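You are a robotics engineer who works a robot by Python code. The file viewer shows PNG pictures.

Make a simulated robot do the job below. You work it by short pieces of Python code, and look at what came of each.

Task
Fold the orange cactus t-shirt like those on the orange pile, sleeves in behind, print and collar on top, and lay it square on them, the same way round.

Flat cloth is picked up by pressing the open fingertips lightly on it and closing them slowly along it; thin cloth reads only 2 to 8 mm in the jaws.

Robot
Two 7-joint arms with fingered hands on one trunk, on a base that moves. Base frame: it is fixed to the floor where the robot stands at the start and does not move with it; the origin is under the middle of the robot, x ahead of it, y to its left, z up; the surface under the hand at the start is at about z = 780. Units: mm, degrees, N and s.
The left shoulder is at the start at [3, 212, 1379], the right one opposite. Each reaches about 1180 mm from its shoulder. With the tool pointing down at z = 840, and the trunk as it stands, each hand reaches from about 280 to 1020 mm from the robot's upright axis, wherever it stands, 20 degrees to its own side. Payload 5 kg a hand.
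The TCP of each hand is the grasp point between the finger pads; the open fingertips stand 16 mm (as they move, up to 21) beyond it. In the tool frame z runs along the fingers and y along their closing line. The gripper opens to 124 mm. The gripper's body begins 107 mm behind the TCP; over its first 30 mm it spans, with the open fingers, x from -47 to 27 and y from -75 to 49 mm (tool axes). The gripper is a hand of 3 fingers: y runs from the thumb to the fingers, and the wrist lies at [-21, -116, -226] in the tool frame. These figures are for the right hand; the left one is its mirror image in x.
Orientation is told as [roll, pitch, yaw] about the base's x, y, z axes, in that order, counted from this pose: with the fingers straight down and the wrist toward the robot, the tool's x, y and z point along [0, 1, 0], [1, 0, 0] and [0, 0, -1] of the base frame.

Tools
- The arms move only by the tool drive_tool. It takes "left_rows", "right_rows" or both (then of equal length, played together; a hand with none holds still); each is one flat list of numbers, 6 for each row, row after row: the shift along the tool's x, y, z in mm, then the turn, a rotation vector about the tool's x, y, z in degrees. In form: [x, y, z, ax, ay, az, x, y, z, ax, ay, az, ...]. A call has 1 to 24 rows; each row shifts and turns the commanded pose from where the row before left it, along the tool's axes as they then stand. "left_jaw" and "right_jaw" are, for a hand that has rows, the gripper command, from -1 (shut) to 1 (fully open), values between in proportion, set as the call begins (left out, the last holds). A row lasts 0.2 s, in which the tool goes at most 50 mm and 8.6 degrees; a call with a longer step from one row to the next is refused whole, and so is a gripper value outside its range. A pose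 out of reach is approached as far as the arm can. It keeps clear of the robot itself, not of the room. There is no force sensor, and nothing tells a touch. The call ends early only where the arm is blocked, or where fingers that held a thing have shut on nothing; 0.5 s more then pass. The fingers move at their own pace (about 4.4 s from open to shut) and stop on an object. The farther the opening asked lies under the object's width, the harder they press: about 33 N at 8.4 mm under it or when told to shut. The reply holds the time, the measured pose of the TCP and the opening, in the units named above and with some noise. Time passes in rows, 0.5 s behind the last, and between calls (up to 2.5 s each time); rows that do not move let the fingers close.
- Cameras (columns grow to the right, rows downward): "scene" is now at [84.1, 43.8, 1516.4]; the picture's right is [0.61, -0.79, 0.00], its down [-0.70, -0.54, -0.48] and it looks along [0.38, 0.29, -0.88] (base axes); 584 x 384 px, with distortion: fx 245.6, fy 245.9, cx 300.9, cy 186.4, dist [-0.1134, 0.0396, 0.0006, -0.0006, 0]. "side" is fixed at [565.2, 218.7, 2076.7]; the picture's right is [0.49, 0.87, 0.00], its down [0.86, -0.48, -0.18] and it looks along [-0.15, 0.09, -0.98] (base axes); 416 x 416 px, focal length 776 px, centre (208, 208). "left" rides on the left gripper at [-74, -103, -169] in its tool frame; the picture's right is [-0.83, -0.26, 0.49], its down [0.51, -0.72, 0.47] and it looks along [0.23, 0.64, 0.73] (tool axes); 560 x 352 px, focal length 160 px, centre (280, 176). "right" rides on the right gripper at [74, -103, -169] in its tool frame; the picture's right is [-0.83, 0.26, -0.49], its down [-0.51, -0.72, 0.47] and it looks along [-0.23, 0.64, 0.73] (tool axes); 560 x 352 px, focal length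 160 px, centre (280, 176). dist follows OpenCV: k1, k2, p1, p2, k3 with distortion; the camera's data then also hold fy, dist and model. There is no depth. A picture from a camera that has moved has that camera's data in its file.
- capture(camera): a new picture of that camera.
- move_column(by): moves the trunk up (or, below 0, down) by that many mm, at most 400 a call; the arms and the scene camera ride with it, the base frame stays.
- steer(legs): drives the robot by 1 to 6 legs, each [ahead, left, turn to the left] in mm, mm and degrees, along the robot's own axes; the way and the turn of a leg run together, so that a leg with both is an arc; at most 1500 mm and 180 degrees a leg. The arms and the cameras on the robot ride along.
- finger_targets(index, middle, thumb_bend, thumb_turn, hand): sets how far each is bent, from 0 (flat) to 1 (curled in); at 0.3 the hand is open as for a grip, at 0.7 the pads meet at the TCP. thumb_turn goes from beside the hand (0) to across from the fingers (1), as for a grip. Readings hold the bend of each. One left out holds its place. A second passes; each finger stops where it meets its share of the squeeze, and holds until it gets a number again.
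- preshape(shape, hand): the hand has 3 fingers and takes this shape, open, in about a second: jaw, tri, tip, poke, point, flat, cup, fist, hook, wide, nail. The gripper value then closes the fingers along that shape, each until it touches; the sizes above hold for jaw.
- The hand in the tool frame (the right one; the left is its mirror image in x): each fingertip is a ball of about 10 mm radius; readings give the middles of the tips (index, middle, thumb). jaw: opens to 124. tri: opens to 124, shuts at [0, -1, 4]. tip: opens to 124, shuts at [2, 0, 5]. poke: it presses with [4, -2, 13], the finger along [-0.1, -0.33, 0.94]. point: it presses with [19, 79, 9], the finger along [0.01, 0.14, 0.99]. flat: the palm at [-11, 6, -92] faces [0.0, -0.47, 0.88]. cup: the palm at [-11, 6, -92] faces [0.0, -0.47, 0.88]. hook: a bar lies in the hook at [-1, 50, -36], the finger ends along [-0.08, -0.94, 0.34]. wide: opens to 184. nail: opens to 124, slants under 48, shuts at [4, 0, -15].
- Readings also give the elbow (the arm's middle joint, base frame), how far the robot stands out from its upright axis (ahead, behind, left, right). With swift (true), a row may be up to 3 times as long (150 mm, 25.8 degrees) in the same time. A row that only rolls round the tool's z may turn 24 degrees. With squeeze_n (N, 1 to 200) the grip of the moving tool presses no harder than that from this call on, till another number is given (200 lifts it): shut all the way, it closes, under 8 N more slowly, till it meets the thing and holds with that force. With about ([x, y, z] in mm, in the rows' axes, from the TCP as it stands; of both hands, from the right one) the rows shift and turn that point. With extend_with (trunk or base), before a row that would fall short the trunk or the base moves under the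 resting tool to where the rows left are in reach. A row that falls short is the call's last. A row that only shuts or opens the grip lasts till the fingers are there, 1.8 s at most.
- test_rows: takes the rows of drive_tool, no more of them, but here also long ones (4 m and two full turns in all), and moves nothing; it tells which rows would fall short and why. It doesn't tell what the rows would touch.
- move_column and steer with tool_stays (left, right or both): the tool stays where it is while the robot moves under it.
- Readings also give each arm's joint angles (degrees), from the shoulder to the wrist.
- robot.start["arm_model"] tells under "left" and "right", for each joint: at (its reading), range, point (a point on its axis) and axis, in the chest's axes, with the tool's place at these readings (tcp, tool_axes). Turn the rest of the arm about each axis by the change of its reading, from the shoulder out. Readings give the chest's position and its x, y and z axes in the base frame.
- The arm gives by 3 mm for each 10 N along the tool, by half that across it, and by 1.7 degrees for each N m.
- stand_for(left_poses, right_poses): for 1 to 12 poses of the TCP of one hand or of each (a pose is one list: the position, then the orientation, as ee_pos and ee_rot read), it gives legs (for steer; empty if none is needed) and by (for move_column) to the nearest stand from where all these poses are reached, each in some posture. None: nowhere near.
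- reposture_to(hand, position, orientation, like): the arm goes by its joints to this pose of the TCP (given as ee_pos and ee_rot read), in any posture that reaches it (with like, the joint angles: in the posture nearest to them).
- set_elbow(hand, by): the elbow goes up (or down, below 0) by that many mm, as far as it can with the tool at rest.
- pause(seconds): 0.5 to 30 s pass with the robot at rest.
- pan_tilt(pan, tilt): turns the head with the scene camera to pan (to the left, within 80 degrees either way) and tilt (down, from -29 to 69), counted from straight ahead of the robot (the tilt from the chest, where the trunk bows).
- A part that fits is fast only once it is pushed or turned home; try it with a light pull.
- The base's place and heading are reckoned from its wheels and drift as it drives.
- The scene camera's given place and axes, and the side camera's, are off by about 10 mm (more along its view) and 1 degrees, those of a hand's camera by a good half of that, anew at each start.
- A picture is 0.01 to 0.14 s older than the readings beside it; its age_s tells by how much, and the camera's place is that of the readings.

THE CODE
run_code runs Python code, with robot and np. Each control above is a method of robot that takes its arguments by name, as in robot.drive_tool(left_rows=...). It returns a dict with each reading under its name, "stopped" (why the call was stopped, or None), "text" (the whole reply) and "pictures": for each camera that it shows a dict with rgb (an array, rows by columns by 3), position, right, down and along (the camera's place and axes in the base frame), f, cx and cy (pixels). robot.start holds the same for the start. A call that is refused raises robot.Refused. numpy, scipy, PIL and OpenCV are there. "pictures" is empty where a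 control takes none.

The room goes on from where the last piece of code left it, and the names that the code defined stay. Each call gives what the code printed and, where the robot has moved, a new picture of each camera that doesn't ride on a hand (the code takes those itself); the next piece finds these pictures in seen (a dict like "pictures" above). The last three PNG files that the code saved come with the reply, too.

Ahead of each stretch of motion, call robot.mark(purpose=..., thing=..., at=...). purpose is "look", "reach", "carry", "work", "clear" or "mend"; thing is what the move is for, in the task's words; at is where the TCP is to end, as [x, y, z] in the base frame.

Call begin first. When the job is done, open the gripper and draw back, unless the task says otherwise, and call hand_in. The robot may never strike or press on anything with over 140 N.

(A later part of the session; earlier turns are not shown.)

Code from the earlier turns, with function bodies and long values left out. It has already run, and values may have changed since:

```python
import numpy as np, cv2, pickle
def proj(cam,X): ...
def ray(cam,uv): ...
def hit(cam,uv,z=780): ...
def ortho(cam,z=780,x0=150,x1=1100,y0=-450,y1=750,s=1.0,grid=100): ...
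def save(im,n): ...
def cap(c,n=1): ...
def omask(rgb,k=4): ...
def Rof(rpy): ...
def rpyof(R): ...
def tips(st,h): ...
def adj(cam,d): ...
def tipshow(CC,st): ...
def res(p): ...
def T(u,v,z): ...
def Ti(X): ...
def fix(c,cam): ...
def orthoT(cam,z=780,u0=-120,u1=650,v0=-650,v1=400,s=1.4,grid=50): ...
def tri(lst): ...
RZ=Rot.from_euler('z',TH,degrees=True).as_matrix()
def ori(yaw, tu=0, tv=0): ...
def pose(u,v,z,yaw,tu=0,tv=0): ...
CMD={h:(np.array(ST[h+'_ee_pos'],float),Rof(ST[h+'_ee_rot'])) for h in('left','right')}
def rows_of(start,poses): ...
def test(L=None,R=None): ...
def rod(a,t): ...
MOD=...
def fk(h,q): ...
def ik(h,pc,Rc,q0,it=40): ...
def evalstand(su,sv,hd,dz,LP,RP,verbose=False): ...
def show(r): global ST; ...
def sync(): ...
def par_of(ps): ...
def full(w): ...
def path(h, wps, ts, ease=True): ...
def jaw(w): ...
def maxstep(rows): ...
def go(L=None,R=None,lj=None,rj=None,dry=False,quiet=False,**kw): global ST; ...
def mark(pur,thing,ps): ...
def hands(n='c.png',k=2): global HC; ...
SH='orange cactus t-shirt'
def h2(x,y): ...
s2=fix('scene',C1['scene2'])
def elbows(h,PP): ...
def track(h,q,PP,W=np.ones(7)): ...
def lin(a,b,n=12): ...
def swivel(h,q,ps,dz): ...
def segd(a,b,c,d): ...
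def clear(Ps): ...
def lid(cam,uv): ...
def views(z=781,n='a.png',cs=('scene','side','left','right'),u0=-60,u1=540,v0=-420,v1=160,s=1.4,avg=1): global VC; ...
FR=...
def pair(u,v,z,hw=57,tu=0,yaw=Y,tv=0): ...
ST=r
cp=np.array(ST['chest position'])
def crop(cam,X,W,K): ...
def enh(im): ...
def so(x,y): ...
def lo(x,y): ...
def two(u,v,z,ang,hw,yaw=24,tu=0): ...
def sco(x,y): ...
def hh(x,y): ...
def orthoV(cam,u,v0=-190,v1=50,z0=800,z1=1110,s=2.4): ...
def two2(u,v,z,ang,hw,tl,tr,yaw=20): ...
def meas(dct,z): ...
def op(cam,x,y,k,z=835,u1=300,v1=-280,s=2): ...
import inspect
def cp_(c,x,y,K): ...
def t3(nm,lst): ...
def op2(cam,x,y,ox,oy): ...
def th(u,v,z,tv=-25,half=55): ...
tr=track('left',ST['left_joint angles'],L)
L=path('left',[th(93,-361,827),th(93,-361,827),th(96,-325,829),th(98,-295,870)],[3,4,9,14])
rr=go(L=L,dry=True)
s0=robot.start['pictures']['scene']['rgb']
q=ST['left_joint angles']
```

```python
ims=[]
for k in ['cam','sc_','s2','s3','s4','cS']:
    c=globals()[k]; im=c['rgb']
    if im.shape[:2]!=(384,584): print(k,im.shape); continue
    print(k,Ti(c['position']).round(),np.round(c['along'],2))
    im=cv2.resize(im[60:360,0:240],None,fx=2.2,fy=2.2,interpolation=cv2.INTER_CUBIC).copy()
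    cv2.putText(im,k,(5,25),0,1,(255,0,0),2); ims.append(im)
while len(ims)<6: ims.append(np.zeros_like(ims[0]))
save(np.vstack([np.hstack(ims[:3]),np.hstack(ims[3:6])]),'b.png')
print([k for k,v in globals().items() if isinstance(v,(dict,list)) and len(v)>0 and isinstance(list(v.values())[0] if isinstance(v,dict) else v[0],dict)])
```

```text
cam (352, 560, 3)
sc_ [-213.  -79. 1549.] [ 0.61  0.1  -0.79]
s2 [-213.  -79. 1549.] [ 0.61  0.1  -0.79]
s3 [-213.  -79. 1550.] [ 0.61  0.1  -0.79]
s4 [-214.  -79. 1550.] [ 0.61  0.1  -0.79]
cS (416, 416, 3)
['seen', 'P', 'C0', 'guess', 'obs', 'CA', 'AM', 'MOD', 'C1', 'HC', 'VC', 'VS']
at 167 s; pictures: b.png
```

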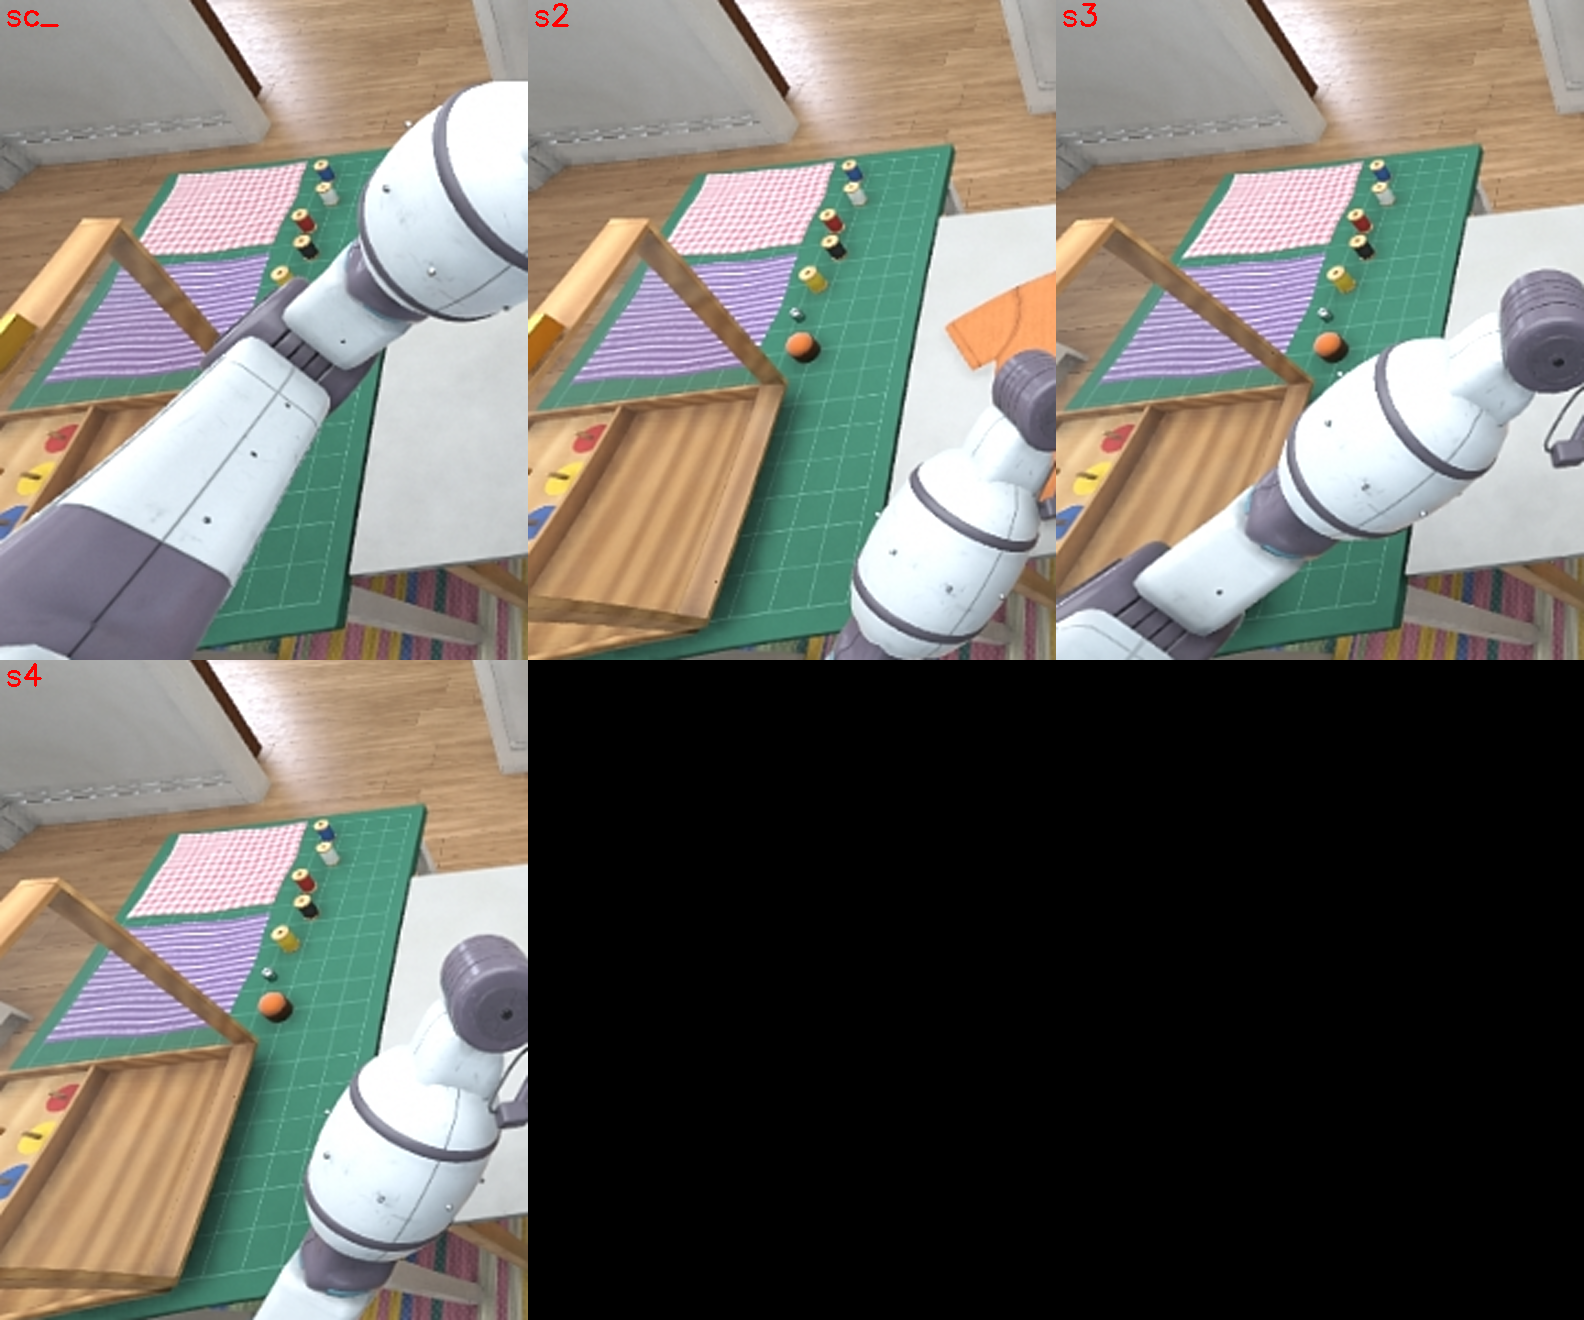

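```python
FR0=FR
A_=np.array
FR=[(A_([-82,510,808.]),A_([-82,510,1180.])),(A_([-82,510,1180.]),A_([249,510,1180.])),(A_([249,510,808.]),A_([249,510,1180.]))]
sv=CMD['left']
L1=path('left',[(115,-200,1060,-65,0,-16),(150,130,1260,-10,0,0)],[8,20])
CMD['left']=L1[-1]
L2=path('left',[(185,400,1265,45,0,5),(190,505,1225,62,0,8),(190,505,1160,62,0,8)],[10,16,22])
CMD['left']=sv
tr=track('left',ST['left_joint angles'],L1+L2)
for (q,p),ps in list(zip(tr,L1+L2))[::2]+[(tr[-1],L2[-1])]: print(Ti(ps[0]).round(),q.round(),'el',p[3].round(),'wr',p[5].round(),round(clear(p)))
rr=go(L=L1,dry=True); print(rr['text'][:300])
```

```text
[  98. -340.  901.] [  92.   17. -125.   97.   48.    9.   29.] el [  48.  209. 1320.] wr [ 118. -140. 1057.] 332
[ 102. -313.  935.] [  95.   21. -124.  102.   50.    3.   31.] el [  41.  244. 1343.] wr [ 112. -117. 1097.] 312
[ 107. -271.  986.] [  99.   28. -121.  110.   53.   -5.   34.] el [  23.  295. 1376.] wr [ 102.  -82. 1157.] 291
[ 112. -223. 1039.] [ 104.   34. -120.  116.   57.  -13.   39.] el [  -4.  342. 1413.] wr [  91.  -45. 1220.] 287
[ 118. -176. 1079.] [ 109.   40. -119.  121.   60.  -19.   42.] el [ -33.  381. 1444.] wr [  80.  -11. 1269.] 294
[ 125. -112. 1122.] [ 116.   47. -120.  125.   64.  -27.   47.] el [ -77.  424. 1475.] wr [  67.   33. 1323.] 306
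[ 132.  -39. 1167.] [ 123.   54. -121.  128.   70.  -37.   50.] el [-129.  464. 1499.] wr [  54.   79. 1378.] 319
[ 140.   32. 1207.] [ 130.   59. -122.  129.   74.  -47.   52.] el [-178.  493. 1510.] wr [  45.  120. 1426.] 330
[ 146.   90. 1239.] [ 135.   63. -122.  128.   76.  -56.   54.] el [-212.  511. 1512.] wr [  41.  151. 1463.] 339
[ 149.  125. 1257.] [ 138.   65. -122.  128.   76.  -61.   55.] el [-230.  519. 1512.] wr [  40.  169. 1483.] 344
[ 151.  136. 1260.] [ 138.   66. -122.  127.   76.  -62.   56.] el [-234.  521. 1511.] wr [  40.  174. 1486.] 344
[ 157.  175. 1261.] [ 139.   68. -123.  127.   74.  -67.   61.] el [-248.  529. 1503.] wr [  41.  194. 1487.] 338
[ 166.  239. 1262.] [ 141.   71. -125.  125.   70.  -73.   67.] el [-266.  539. 1492.] wr [  48.  226. 1488.] 329
[ 176.  311. 1264.] [ 141.   73. -127.  121.   66.  -81.   74.] el [-279.  545. 1482.] wr [  63.  264. 1487.] 320
[ 183.  376. 1265.] [ 142.   74. -128.  117.   63.  -86.   80.] el [-285.  549. 1476.] wr [  81.  299. 1485.] 311
[ 186.  422. 1263.] [ 142.   75. -129.  113.   61.  -89.   83.] el [-289.  551. 1471.] wr [  94.  328. 1480.] 304
[ 188.  468. 1251.] [ 141.   75. -130.  110.   58.  -90.   86.] el [-291.  553. 1465.] wr [ 106.  357. 1465.] 290
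[ 190.  500. 1234.] [ 139.   76. -131.  107.   55.  -90.   89.] el [-292.  554. 1459.] wr [ 115.  379. 1445.] 275
[ 190.  505. 1214.] [ 138.   76. -132.  107.   54.  -89.   90.] el [-291.  554. 1455.] wr [ 117.  382. 1425.] 263
[ 190.  505. 1186.] [ 136.   76. -133.  107.   53.  -87.   92.] el [-288.  554. 1449.] wr [ 117.  382. 1397.] 245
[ 190.  505. 1164.] [ 134.   76. -134.  107.   52.  -86.   94.] el [-285.  554. 1446.] wr [ 117.  382. 1374.] 228
[ 190.  505. 1160.] [ 134.   76. -134.  107.   52.  -85.   95.] el [-285.  554. 1445.] wr [ 117.  382. 1370.] 226
{'left_rows': (np.float64(43.2), np.float64(6.4))}
[('every row is in reach', '')]
every row is in reach
left fingertips at the last pose, as now bent (base frame): [[406.0, 377.0, 1256.0], [402.0, 401.0, 1256.0], [296.0, 369.0, 1258.0]]
at 167 s; pictures: scene, side
```

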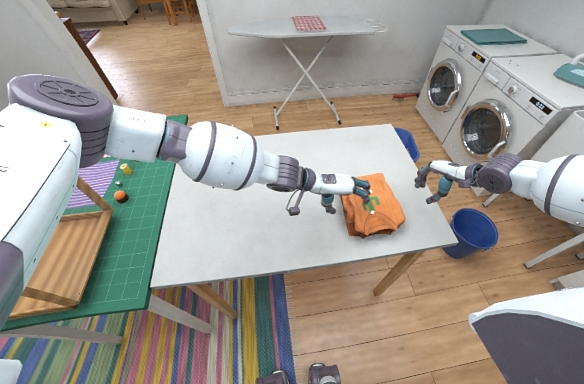

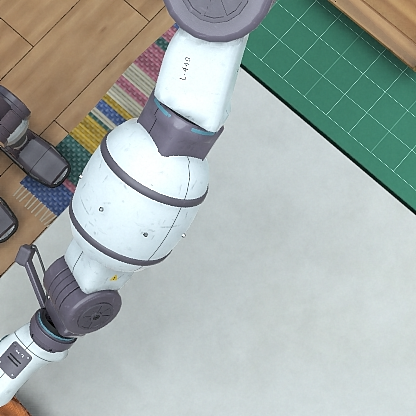

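```python
ims=[]
for nm in ('P','C0','C1','VS'):
    d=globals()[nm]
    if isinstance(d,dict):
        for k,c in d.items():
            if isinstance(c,dict) and 'rgb' in c and c['rgb'].shape[:2]!=(416,416):
                print(nm,k,c['rgb'].shape,Ti(c['position']).round(),(RZ.T@np.array(c['along'])).round(2))
                im=cv2.resize(c['rgb'],(560,352)).astype(np.uint8).copy(); cv2.putText(im,nm+str(k),(5,25),0,.8,(255,0,0),2); ims.append(im)
for nm in ('cam','crr','cr3','cL'):
    c=globals()[nm]; im=cv2.resize(c['rgb'],(560,352)).astype(np.uint8).copy(); cv2.putText(im,nm,(5,25),0,.8,(255,0,0),2); ims.append(im)
while len(ims)%3: ims.append(np.zeros_like(ims[0]))
save(np.vstack([np.hstack(ims[i:i+3]) for i in range(0,len(ims),3)]),'b.png')
```

```text
P scene (384, 584, 3) [-208. -103. 1516.] [ 0.45  0.16 -0.88]
P right (352, 560, 3) [ 297. -184. 1161.] [ 0.53 -0.43 -0.73]
P left (352, 560, 3) [ 148.  240. 1178.] [ 0.68  0.02 -0.73]
C0 scene (384, 584, 3) [-208. -103. 1516.] [ 0.45  0.16 -0.88]
C0 left (352, 560, 3) [ 148.  240. 1178.] [ 0.68  0.02 -0.73]
C0 right (352, 560, 3) [ 297. -184. 1161.] [ 0.53 -0.43 -0.73]
C1 scene (384, 584, 3) [-203.  -80. 1530.] [ 0.61 -0.09 -0.79]
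C1 left (352, 560, 3) [ 148.  241. 1178.] [ 0.68  0.02 -0.73]
C1 right (352, 560, 3) [ 276.   57. 1161.] [ 0.64 -0.24 -0.73]
C1 scene2 (384, 584, 3) [-202.  -80. 1529.] [ 0.61 -0.09 -0.79]
VS right (352, 560, 3) [  75. -591. 1167.] [ 0.68  0.03 -0.73]
at 167 s; pictures: b.png
```

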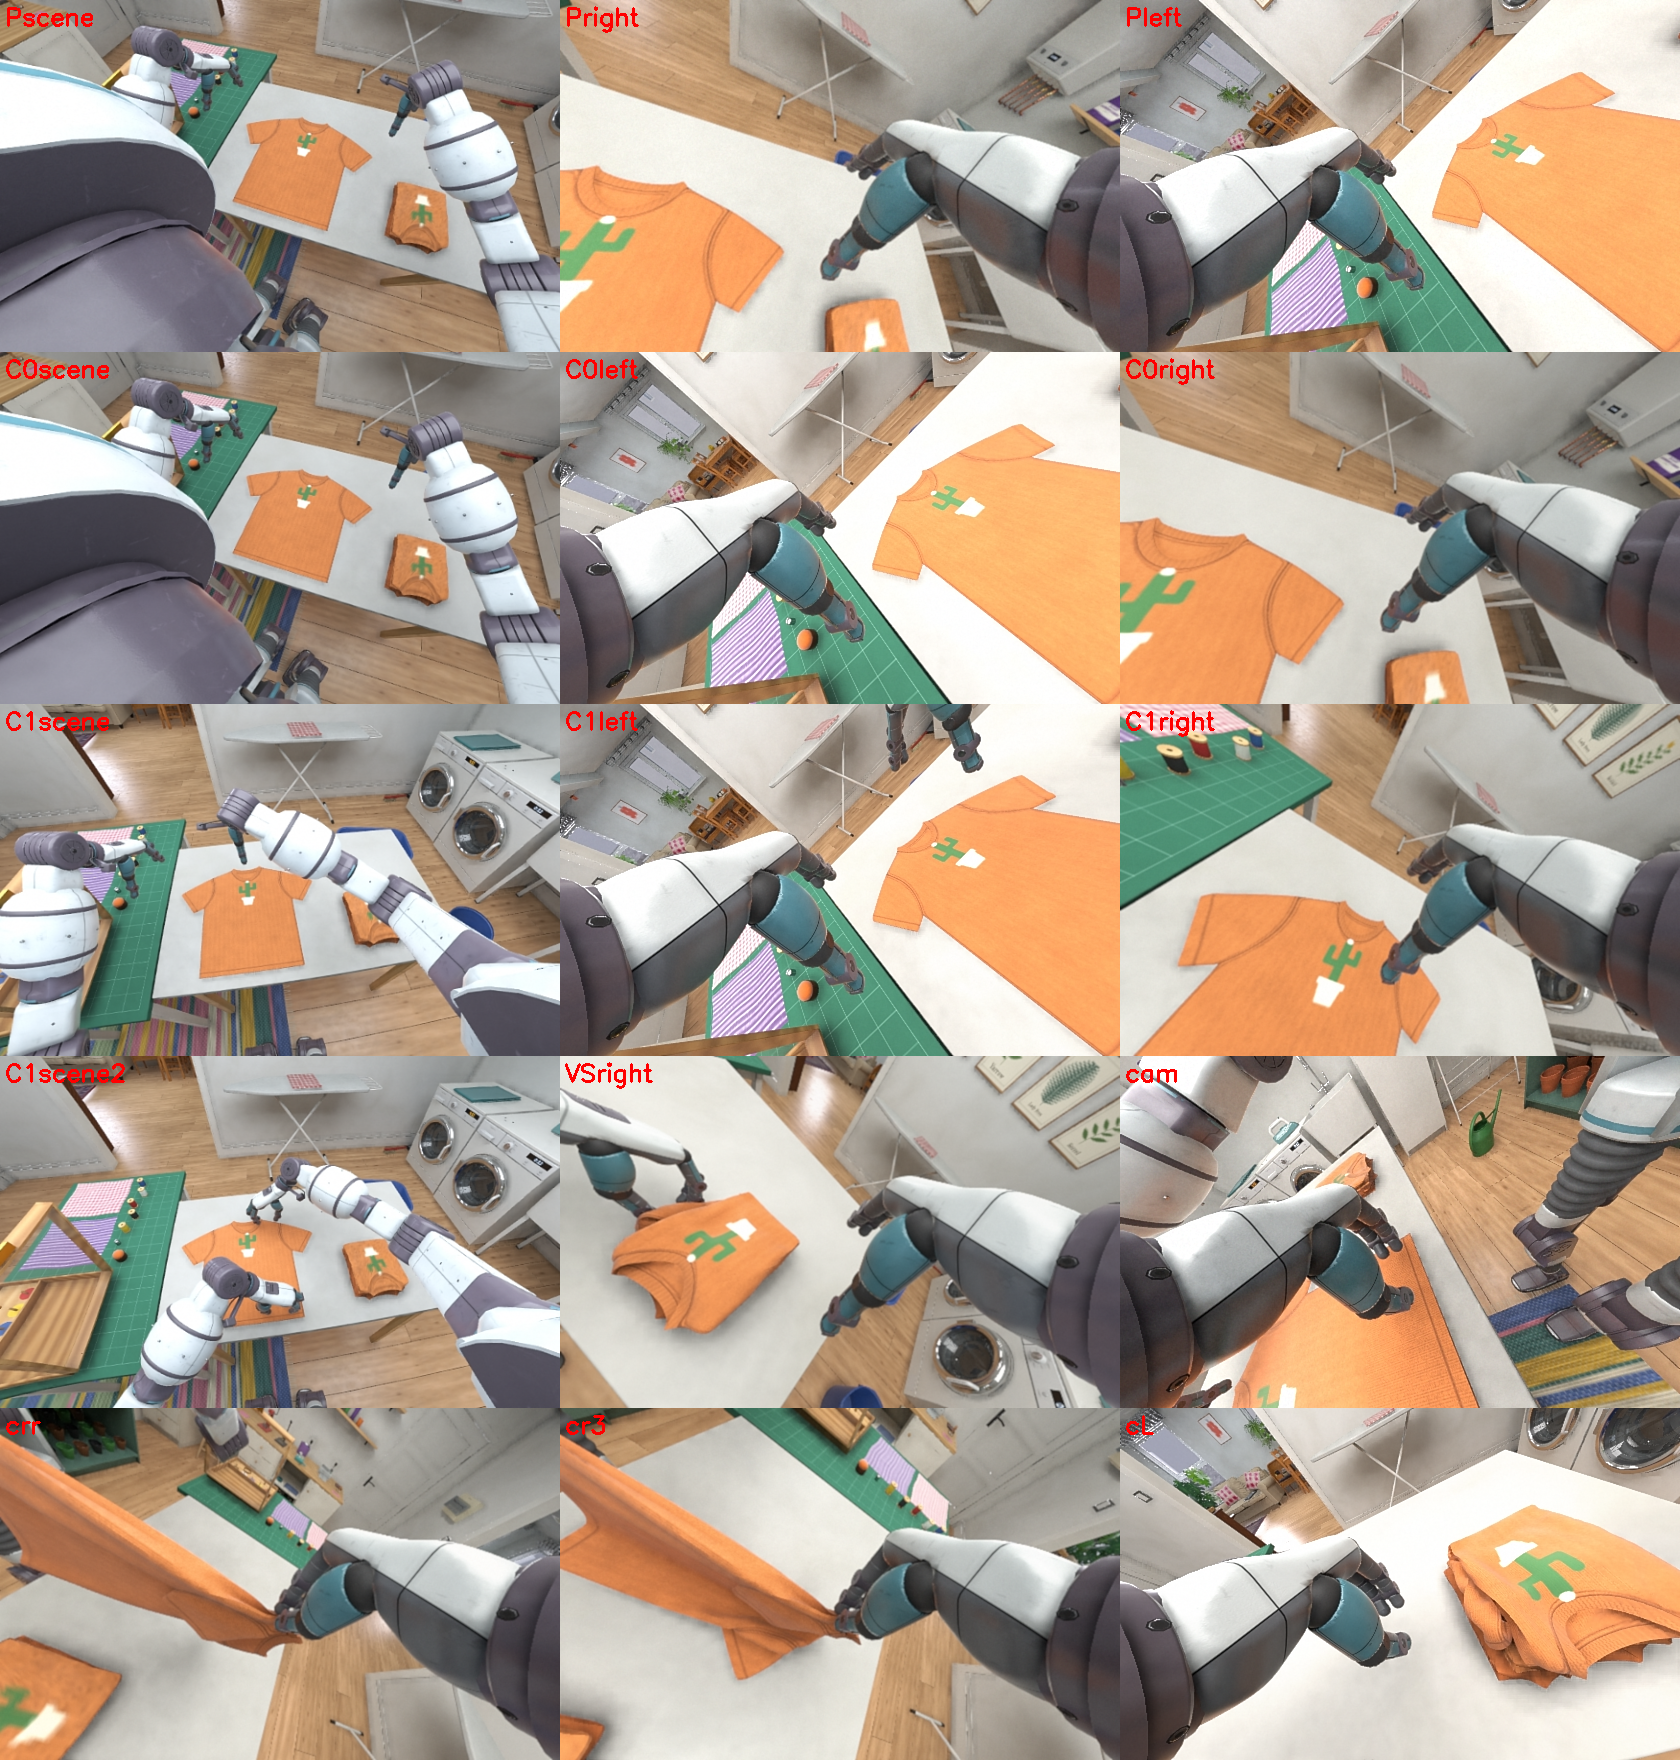

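```python
LID='open lid of the wooden box'
L1=path('left',[(115,-200,1060,-62,0,-16),(150,130,1250,-3,0,-2),(165,270,1262,22,0,2)],[8,18,24])
tr=track('left',ST['left_joint angles'],L1); print(tr[-1][0].round(),tr[-1][1][3].round(),min(clear(p) for q,p in tr))
rr=go(L=L1,dry=True)
if 'short' not in rr['text']:
    mark('mend',LID,L1[-1])
    r=go(L=L1,lj=100)
    print(Ti(ST['left_elbow']).round())
    hands()
```

```text
[ 132.   73. -116.  124.   67.  -81.   72.] [-269.  546. 1464.] 261.9928291661455
{'left_rows': (np.float64(43.6), np.float64(6.7))}
[('every row is in reach', '')]
t 171.9 stopped None
left uvz [ 165.1  269.  1263.3] cmd [ 165.  270. 1262.] dRot [ 0.1 -0.1 -0.1] w 96.4 bend [0.38, 0.38, 0.39, 0.98] 
   tips [[-8.1, 59.1, 5.6], [15.7, 58.6, 5.0], [0.1, -60.0, 2.5]] q [130.6, 73.4, -113.4, 123.9, 66.2, -81.7, 71.9]
right uvz [ 114.8 -625.3  891.1] cmd [ 115. -625.  890.] dRot [ 0.3 -0.1  0.1] w 46.4 bend [0.55, 0.55, 0.55, 1.0] 
   tips [[8.3, 32.4, 5.3], [-15.7, 32.9, 5.1], [0.2, -33.3, 4.2]] q [51.0, 86.3, -76.7, 105.1, 69.4, -20.9, 27.9]
[-268.  545. 1460.]
at 172 s; pictures: scene, side, c.png
```

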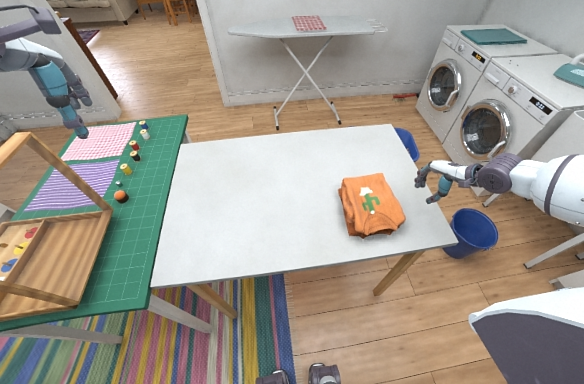

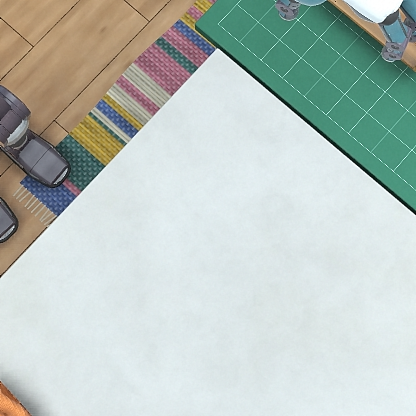

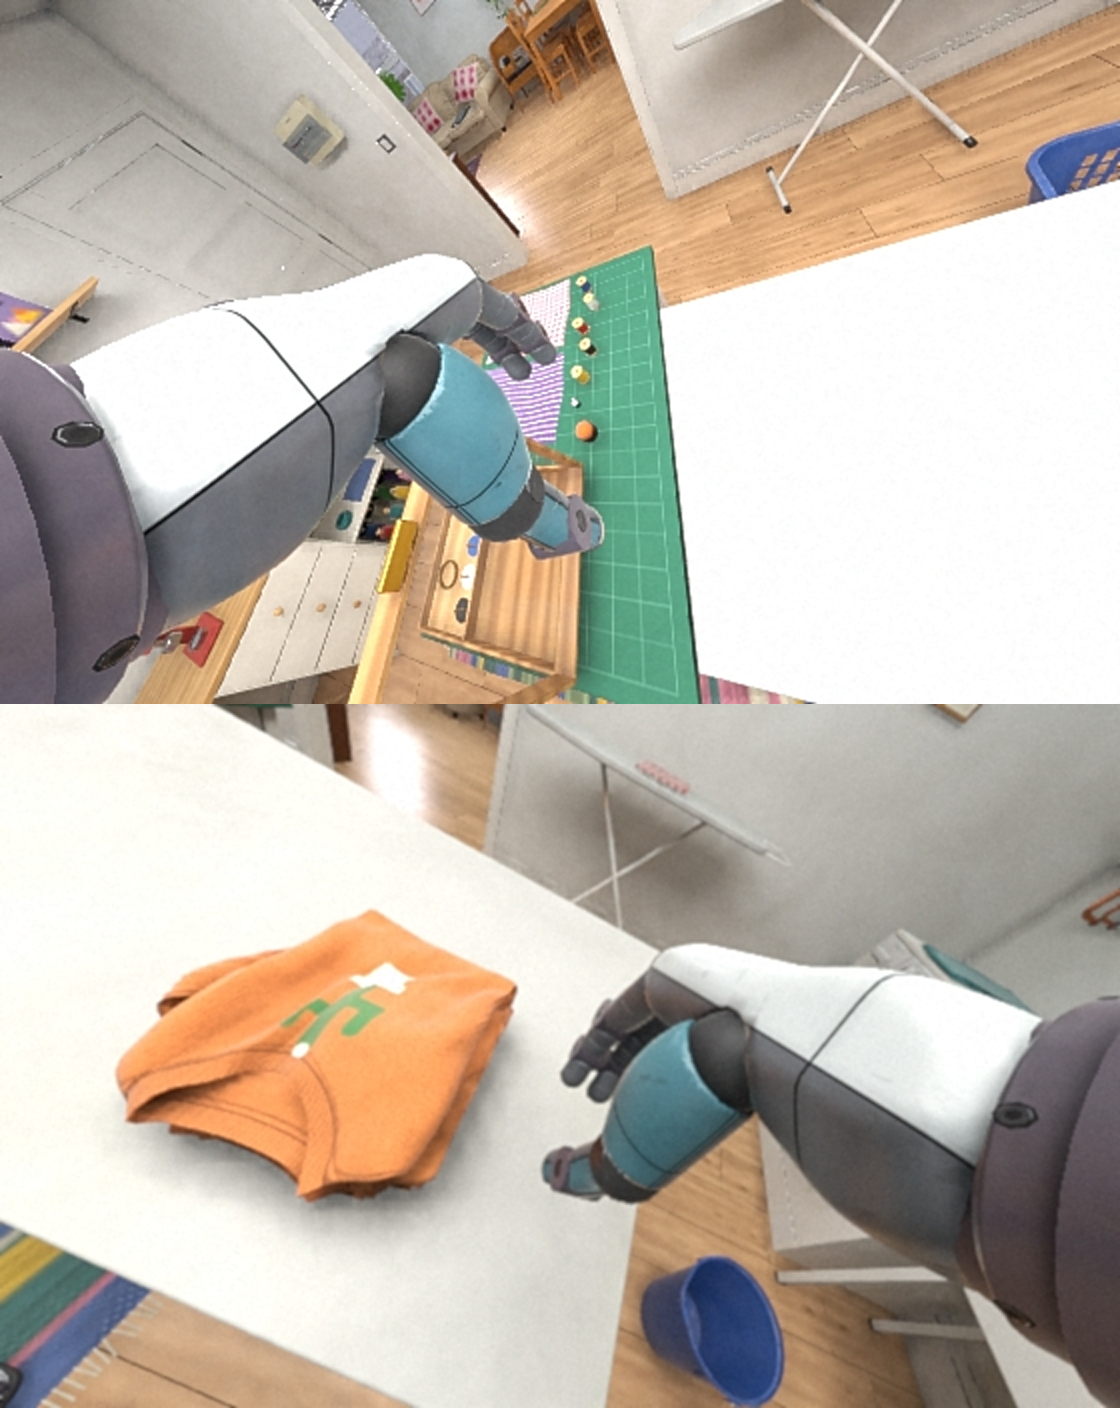

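```python
cL=fix('left',cap('left',6)); cS2=fix('scene',cap('scene',6))
def draw(cam,x0,y0,w,h,K,segs):
    im=cv2.resize(cam['rgb'][y0:y0+h,x0:x0+w].astype(np.uint8),None,fx=K,fy=K,interpolation=cv2.INTER_CUBIC).copy()
    for a,b,col in segs:
        pts=np.array([(proj(cam,T(*(np.array(a)*(1-t)+np.array(b)*t)))-[x0,y0])*K for t in np.linspace(0,1,12)]).round().astype(np.int32)
        cv2.polylines(im,[pts],False,col,1,cv2.LINE_AA)
    return im
segs=[((-82,493,1176),(249,493,1176),(255,0,0)),((-82,528,1176),(249,528,1176),(0,0,255)),((249,493,1176),(249,500,806),(255,0,0)),((-82,493,1176),(-82,500,806),(255,0,0)),((-82,500,806),(249,500,806),(255,0,0))]
a=draw(cL,150,192,160,160,5,segs); b=draw(cS2,0,110,130,216,800/216,segs)
save(np.hstack([a,b[:800]]),'b.png')
print(Ti(cL['position']).round())
```

```text
[ 101.  157. 1427.]
at 172 s; pictures: b.png
```

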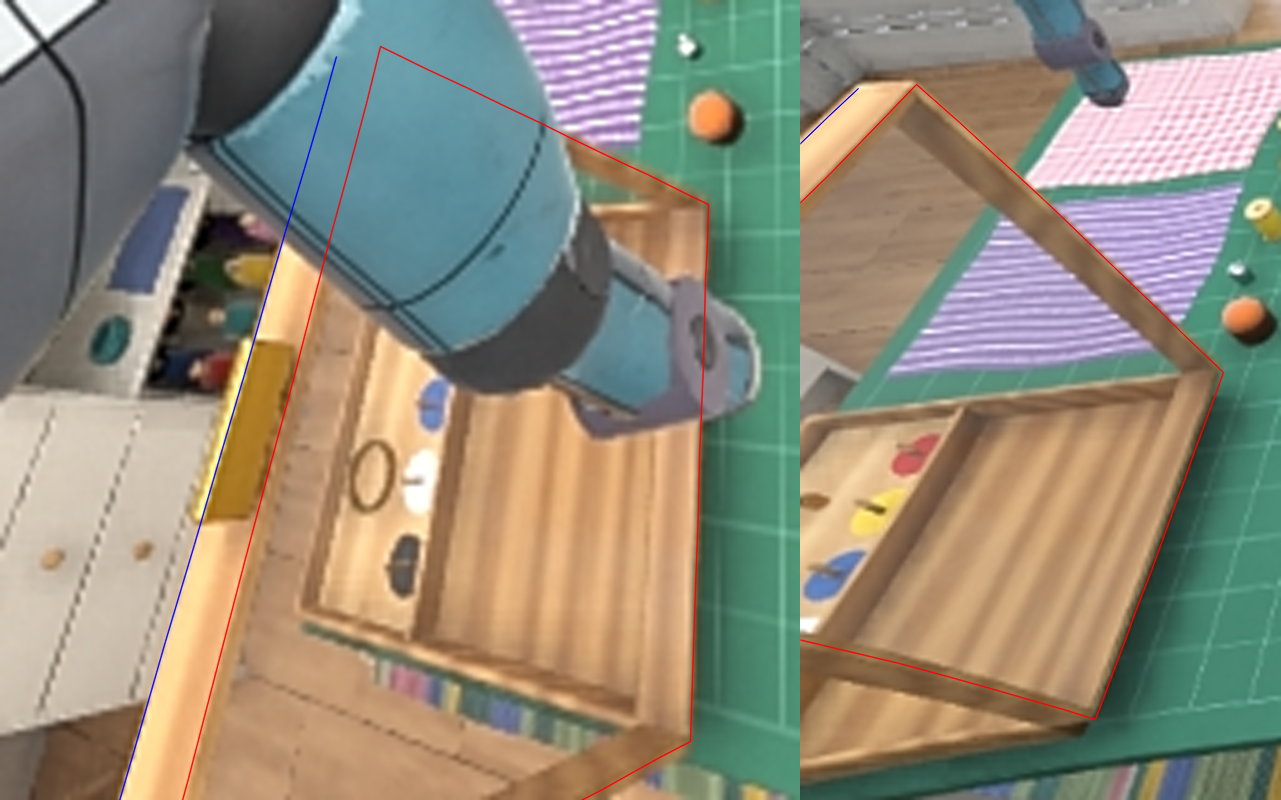

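```python
L2=path('left',[(180,455,1250,65,0,7),(184,502,1215,75,0,8),(184,500,1150,75,0,8)],[8,12,18])
tr=track('left',ST['left_joint angles'],L2); print(tr[-1][0].round(),tr[-1][1][3].round(),min(clear(p) for q,p in tr))
rr=go(L=L2,dry=True)
if 'short' not in rr['text']:
    mark('mend',LID,L2[-1])
    r=go(L=L2)
    print(Ti(ST['left_elbow']).round(),[Ti(x).round() for x in tips(ST,'left')])
    cL=fix('left',cap('left',4)); cS3=fix('scene',cap('scene',4))
    a=draw(cL,130,70,280,280,3,segs); b=draw(cS3,0,70,105,140,6,segs)
    save(np.hstack([a,b]),'b.png')
```

```text
[ 122.   74. -122.  106.   52.  -95.  106.] [-263.  549. 1428.] 218.40086420330985
{'left_rows': (np.float64(31.5), np.float64(7.4))}
[('every row is in reach', '')]
t 175.9 stopped None
left uvz [ 184.   499.4 1151.1] cmd [ 184.  500. 1150.] dRot [ 0.1  0.1 -0.1] w 96.4 bend [0.38, 0.38, 0.39, 0.98] 
   tips [[-8.1, 59.1, 5.6], [15.7, 58.6, 5.0], [0.1, -60.0, 2.5]] q [120.9, 74.3, -121.0, 106.3, 51.4, -95.3, 105.6]
right uvz [ 115.  -625.3  891.1] cmd [ 115. -625.  890.] dRot [ 0.3 -0.1  0.1] w 46.4 bend [0.55, 0.55, 0.55, 1.0] 
   tips [[8.3, 32.4, 5.3], [-15.7, 32.9, 5.1], [0.2, -33.3, 4.2]] q [51.0, 86.2, -76.7, 105.0, 69.4, -21.0, 27.8]
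[-263.  549. 1427.] [array([ 207.,  555., 1153.]), array([ 184.,  560., 1155.]), array([ 168.,  442., 1140.])]
at 176 s; pictures: scene, side, b.png
```

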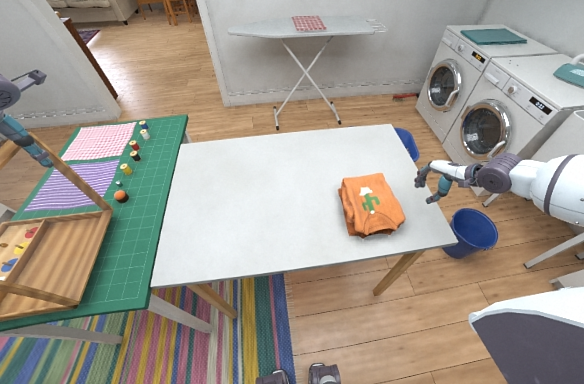

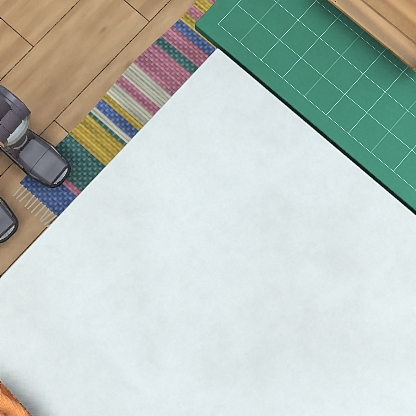

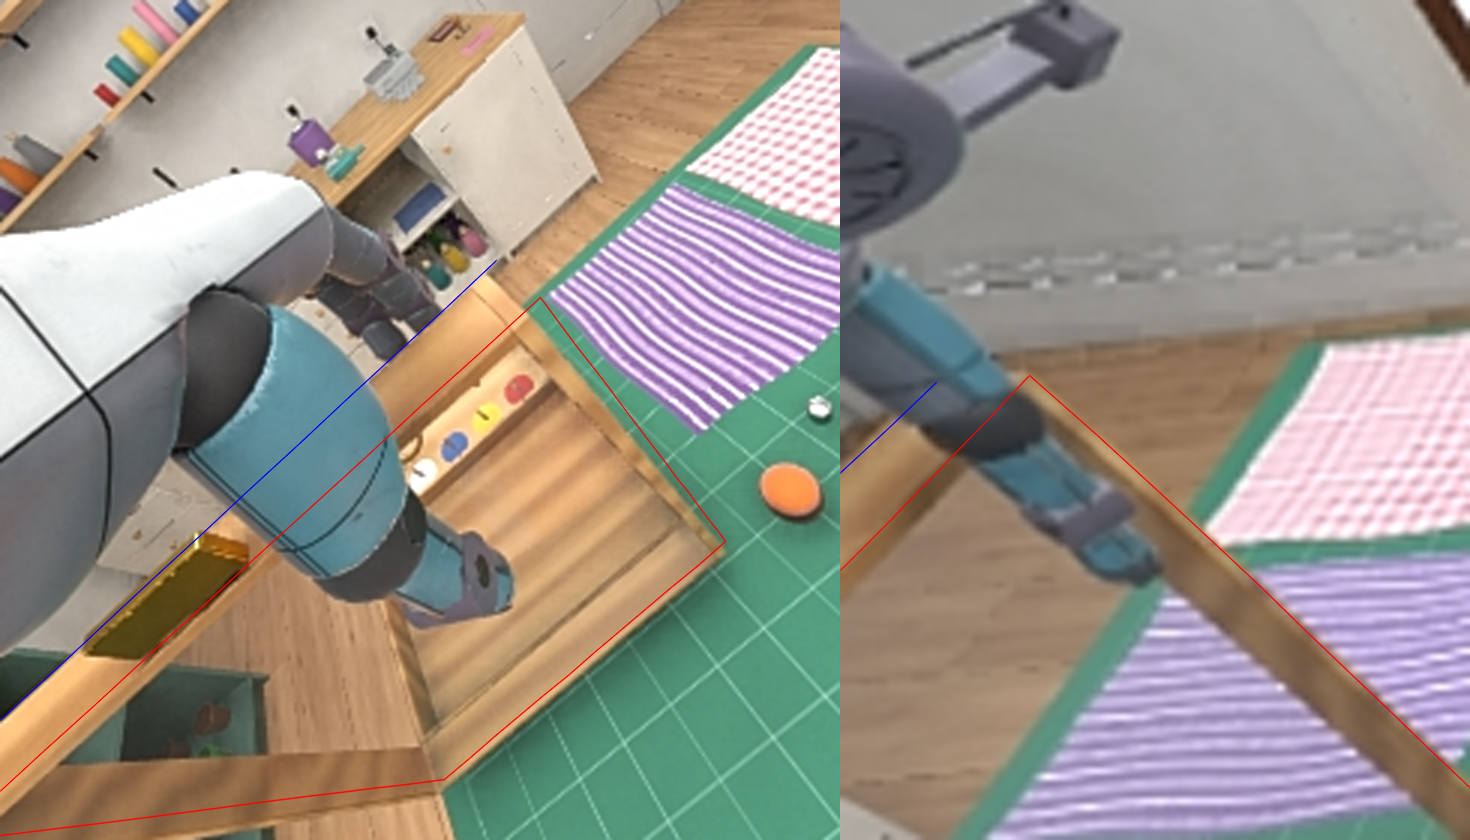

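```python
L3=path('left',[(184,441,1149,75,0,8)],[11])
rr=go(L=L3,dry=True)
def lidsegs(a,col):
    s,c=np.sin(np.radians(a)),np.cos(np.radians(a)); o=(500+370*s,806+370*c); i=(o[0]+35*c,o[1]-35*s)
    return [((-82,*o),(249,*o),col),((-82,*i),(249,*i),col),((249,*o),(249,500,806),col),((-82,*o),(-82,500,806),col),((-82,500,806),(249,500,806),col),((249,*o),(249,*i),col)]
def lidpic():
    global cL,cS3
    cL=fix('left',cap('left',4)); cS3=fix('scene',cap('scene',4))
    sg=lidsegs(-1.1,(255,0,0))+lidsegs(-9.5,(0,0,255))
    save(np.hstack([draw(cL,130,70,280,280,3,sg),draw(cS3,0,110,130,210,4,sg)]),'b.png')
if 'short' not in rr['text']:
    mark('mend',LID,L3[-1])
    r=go(L=L3)
    print(Ti(ST['left_elbow']).round(),[Ti(x).round() for x in tips(ST,'left')])
    lidpic()
```

```text
{'left_rows': (np.float64(8.0), np.float64(0.0))}
[('every row is in reach', '')]
t 178.3 stopped None
left uvz [ 184.4  440.5 1150.8] cmd [ 184.  441. 1149.] dRot [ 0.1 -0.  -0. ] w 96.4 bend [0.38, 0.38, 0.39, 0.98] 
   tips [[-8.1, 59.1, 5.6], [15.7, 58.6, 5.0], [0.1, -60.0, 2.5]] q [121.0, 70.5, -121.2, 110.2, 53.9, -98.9, 112.0]
right uvz [ 115.  -625.4  890.9] cmd [ 115. -625.  890.] dRot [ 0.3 -0.1  0.1] w 46.4 bend [0.55, 0.55, 0.55, 1.0] 
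   tips [[8.3, 32.4, 5.3], [-15.7, 32.9, 5.1], [0.2, -33.3, 4.2]] q [51.1, 86.4, -76.5, 105.2, 69.4, -21.0, 27.9]
[-234.  537. 1438.] [array([ 207.,  496., 1153.]), array([ 184.,  501., 1154.]), array([ 169.,  384., 1140.])]
at 178 s; pictures: scene, side, b.png
```

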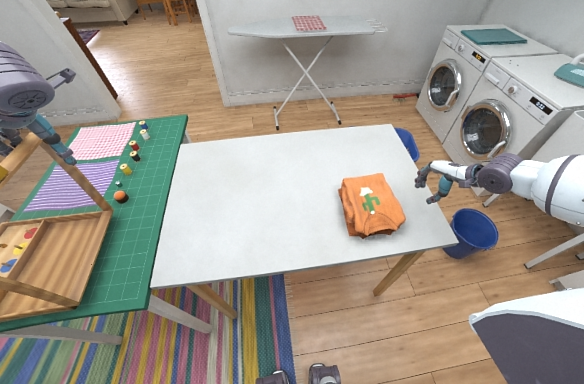

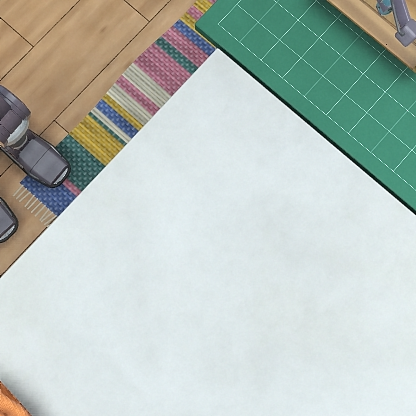

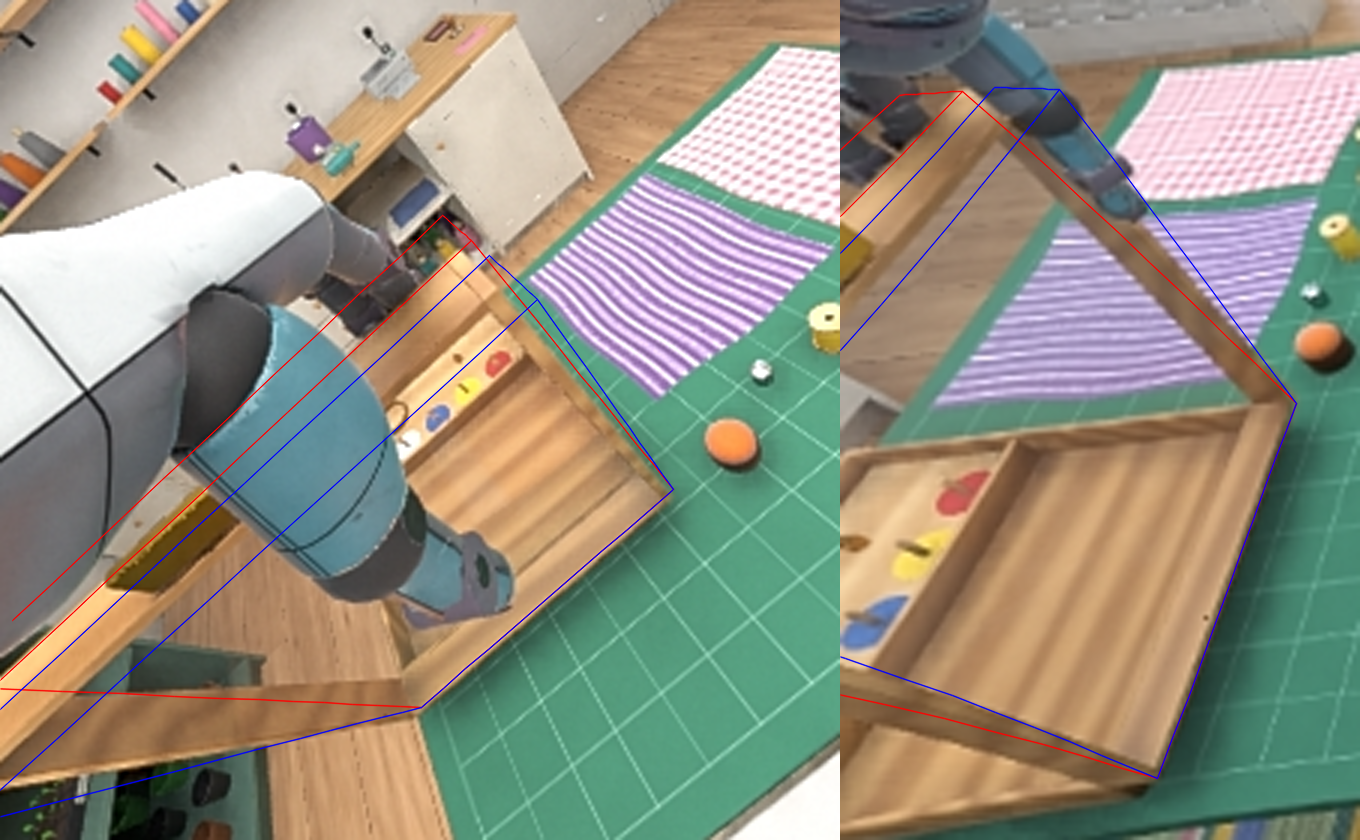

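```python
sg=[]
for a,col in((-4,(255,0,0)),(-6,(0,160,0)),(-8,(0,0,255))):
    s=lidsegs(a,col); sg+=[s[0],s[2],s[3]]
save(np.hstack([draw(cS3,0,120,120,200,6,sg),draw(cS3,0,120,120,200,6,[])]),'b.png')
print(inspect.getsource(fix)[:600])
# original picture for the same overlay
c0=fix('scene',s2) if 'fixed' not in s2 else s2
sg=[]
for a,col in((-8,(0,160,0)),(-9.5,(0,0,255)),(-11,(255,0,0))):
    s=lidsegs(a,col); sg+=[s[0],s[2],s[3],s[4]]
save(draw(s2,0,140,140,220,5,sg),'a.png')
```

```text
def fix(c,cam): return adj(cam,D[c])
at 178 s; pictures: b.png, a.png
```

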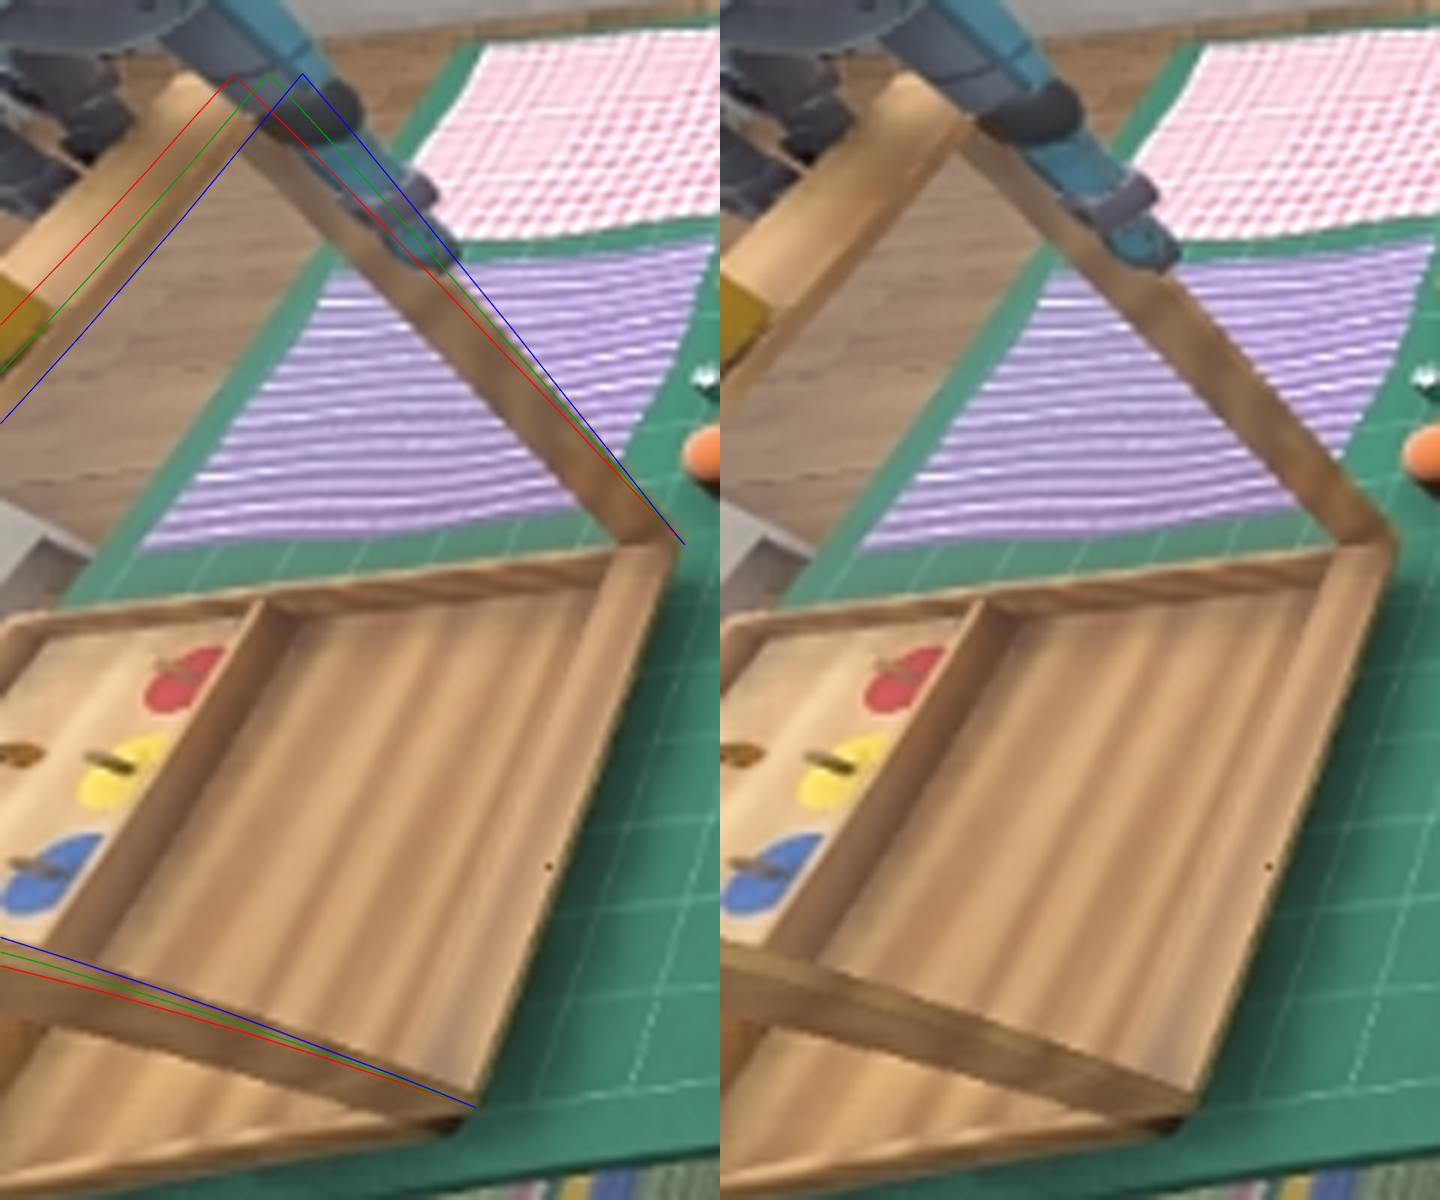

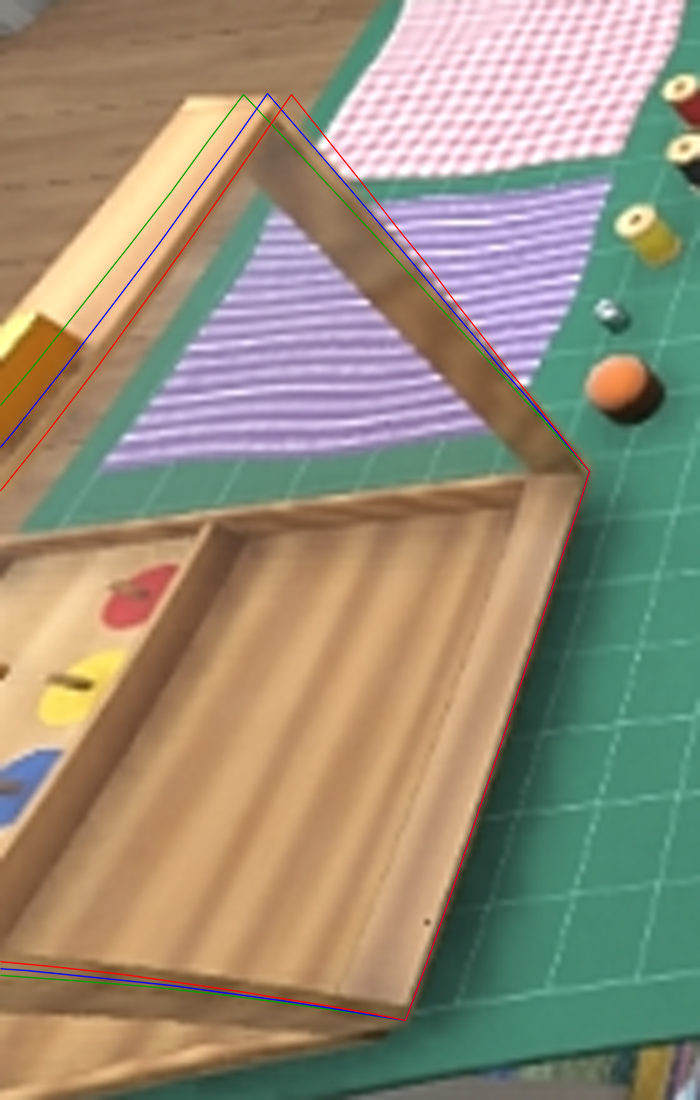

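```python
L4=path('left',[(184,421,1148,75,0,8)],[6])
rr=go(L=L4,dry=True)
if 'short' not in rr['text']:
    mark('mend',LID,L4[-1])
    r=go(L=L4)
    cS3=fix('scene',cap('scene',4))
    sg=[]
    for a,col in((-8,(0,160,0)),(-9.5,(0,0,255)),(-11,(255,0,0))):
        s=lidsegs(a,col); sg+=[s[0],s[2],s[3],s[4]]
    save(np.hstack([draw(cS3,0,120,120,200,6,sg),draw(cS3,0,120,120,200,6,[])]),'b.png')
```

```text
{'left_rows': (np.float64(4.8), np.float64(0.0))}
[('every row is in reach', '')]
t 179.8 stopped None
left uvz [ 183.7  420.3 1148.6] cmd [ 184.  421. 1148.] dRot [ 0.1 -0.  -0.1] w 96.4 bend [0.38, 0.38, 0.39, 0.98] 
   tips [[-8.1, 59.1, 5.6], [15.7, 58.6, 5.0], [0.1, -60.0, 2.5]] q [120.9, 68.8, -121.9, 111.2, 55.0, -99.6, 114.5]
right uvz [ 115.  -625.3  890.9] cmd [ 115. -625.  890.] dRot [ 0.3 -0.1  0.1] w 46.4 bend [0.55, 0.55, 0.55, 1.0] 
   tips [[8.3, 32.4, 5.3], [-15.7, 32.9, 5.1], [0.2, -33.3, 4.2]] q [51.0, 86.3, -76.7, 105.1, 69.4, -20.9, 27.9]
at 180 s; pictures: scene, side, b.png
```

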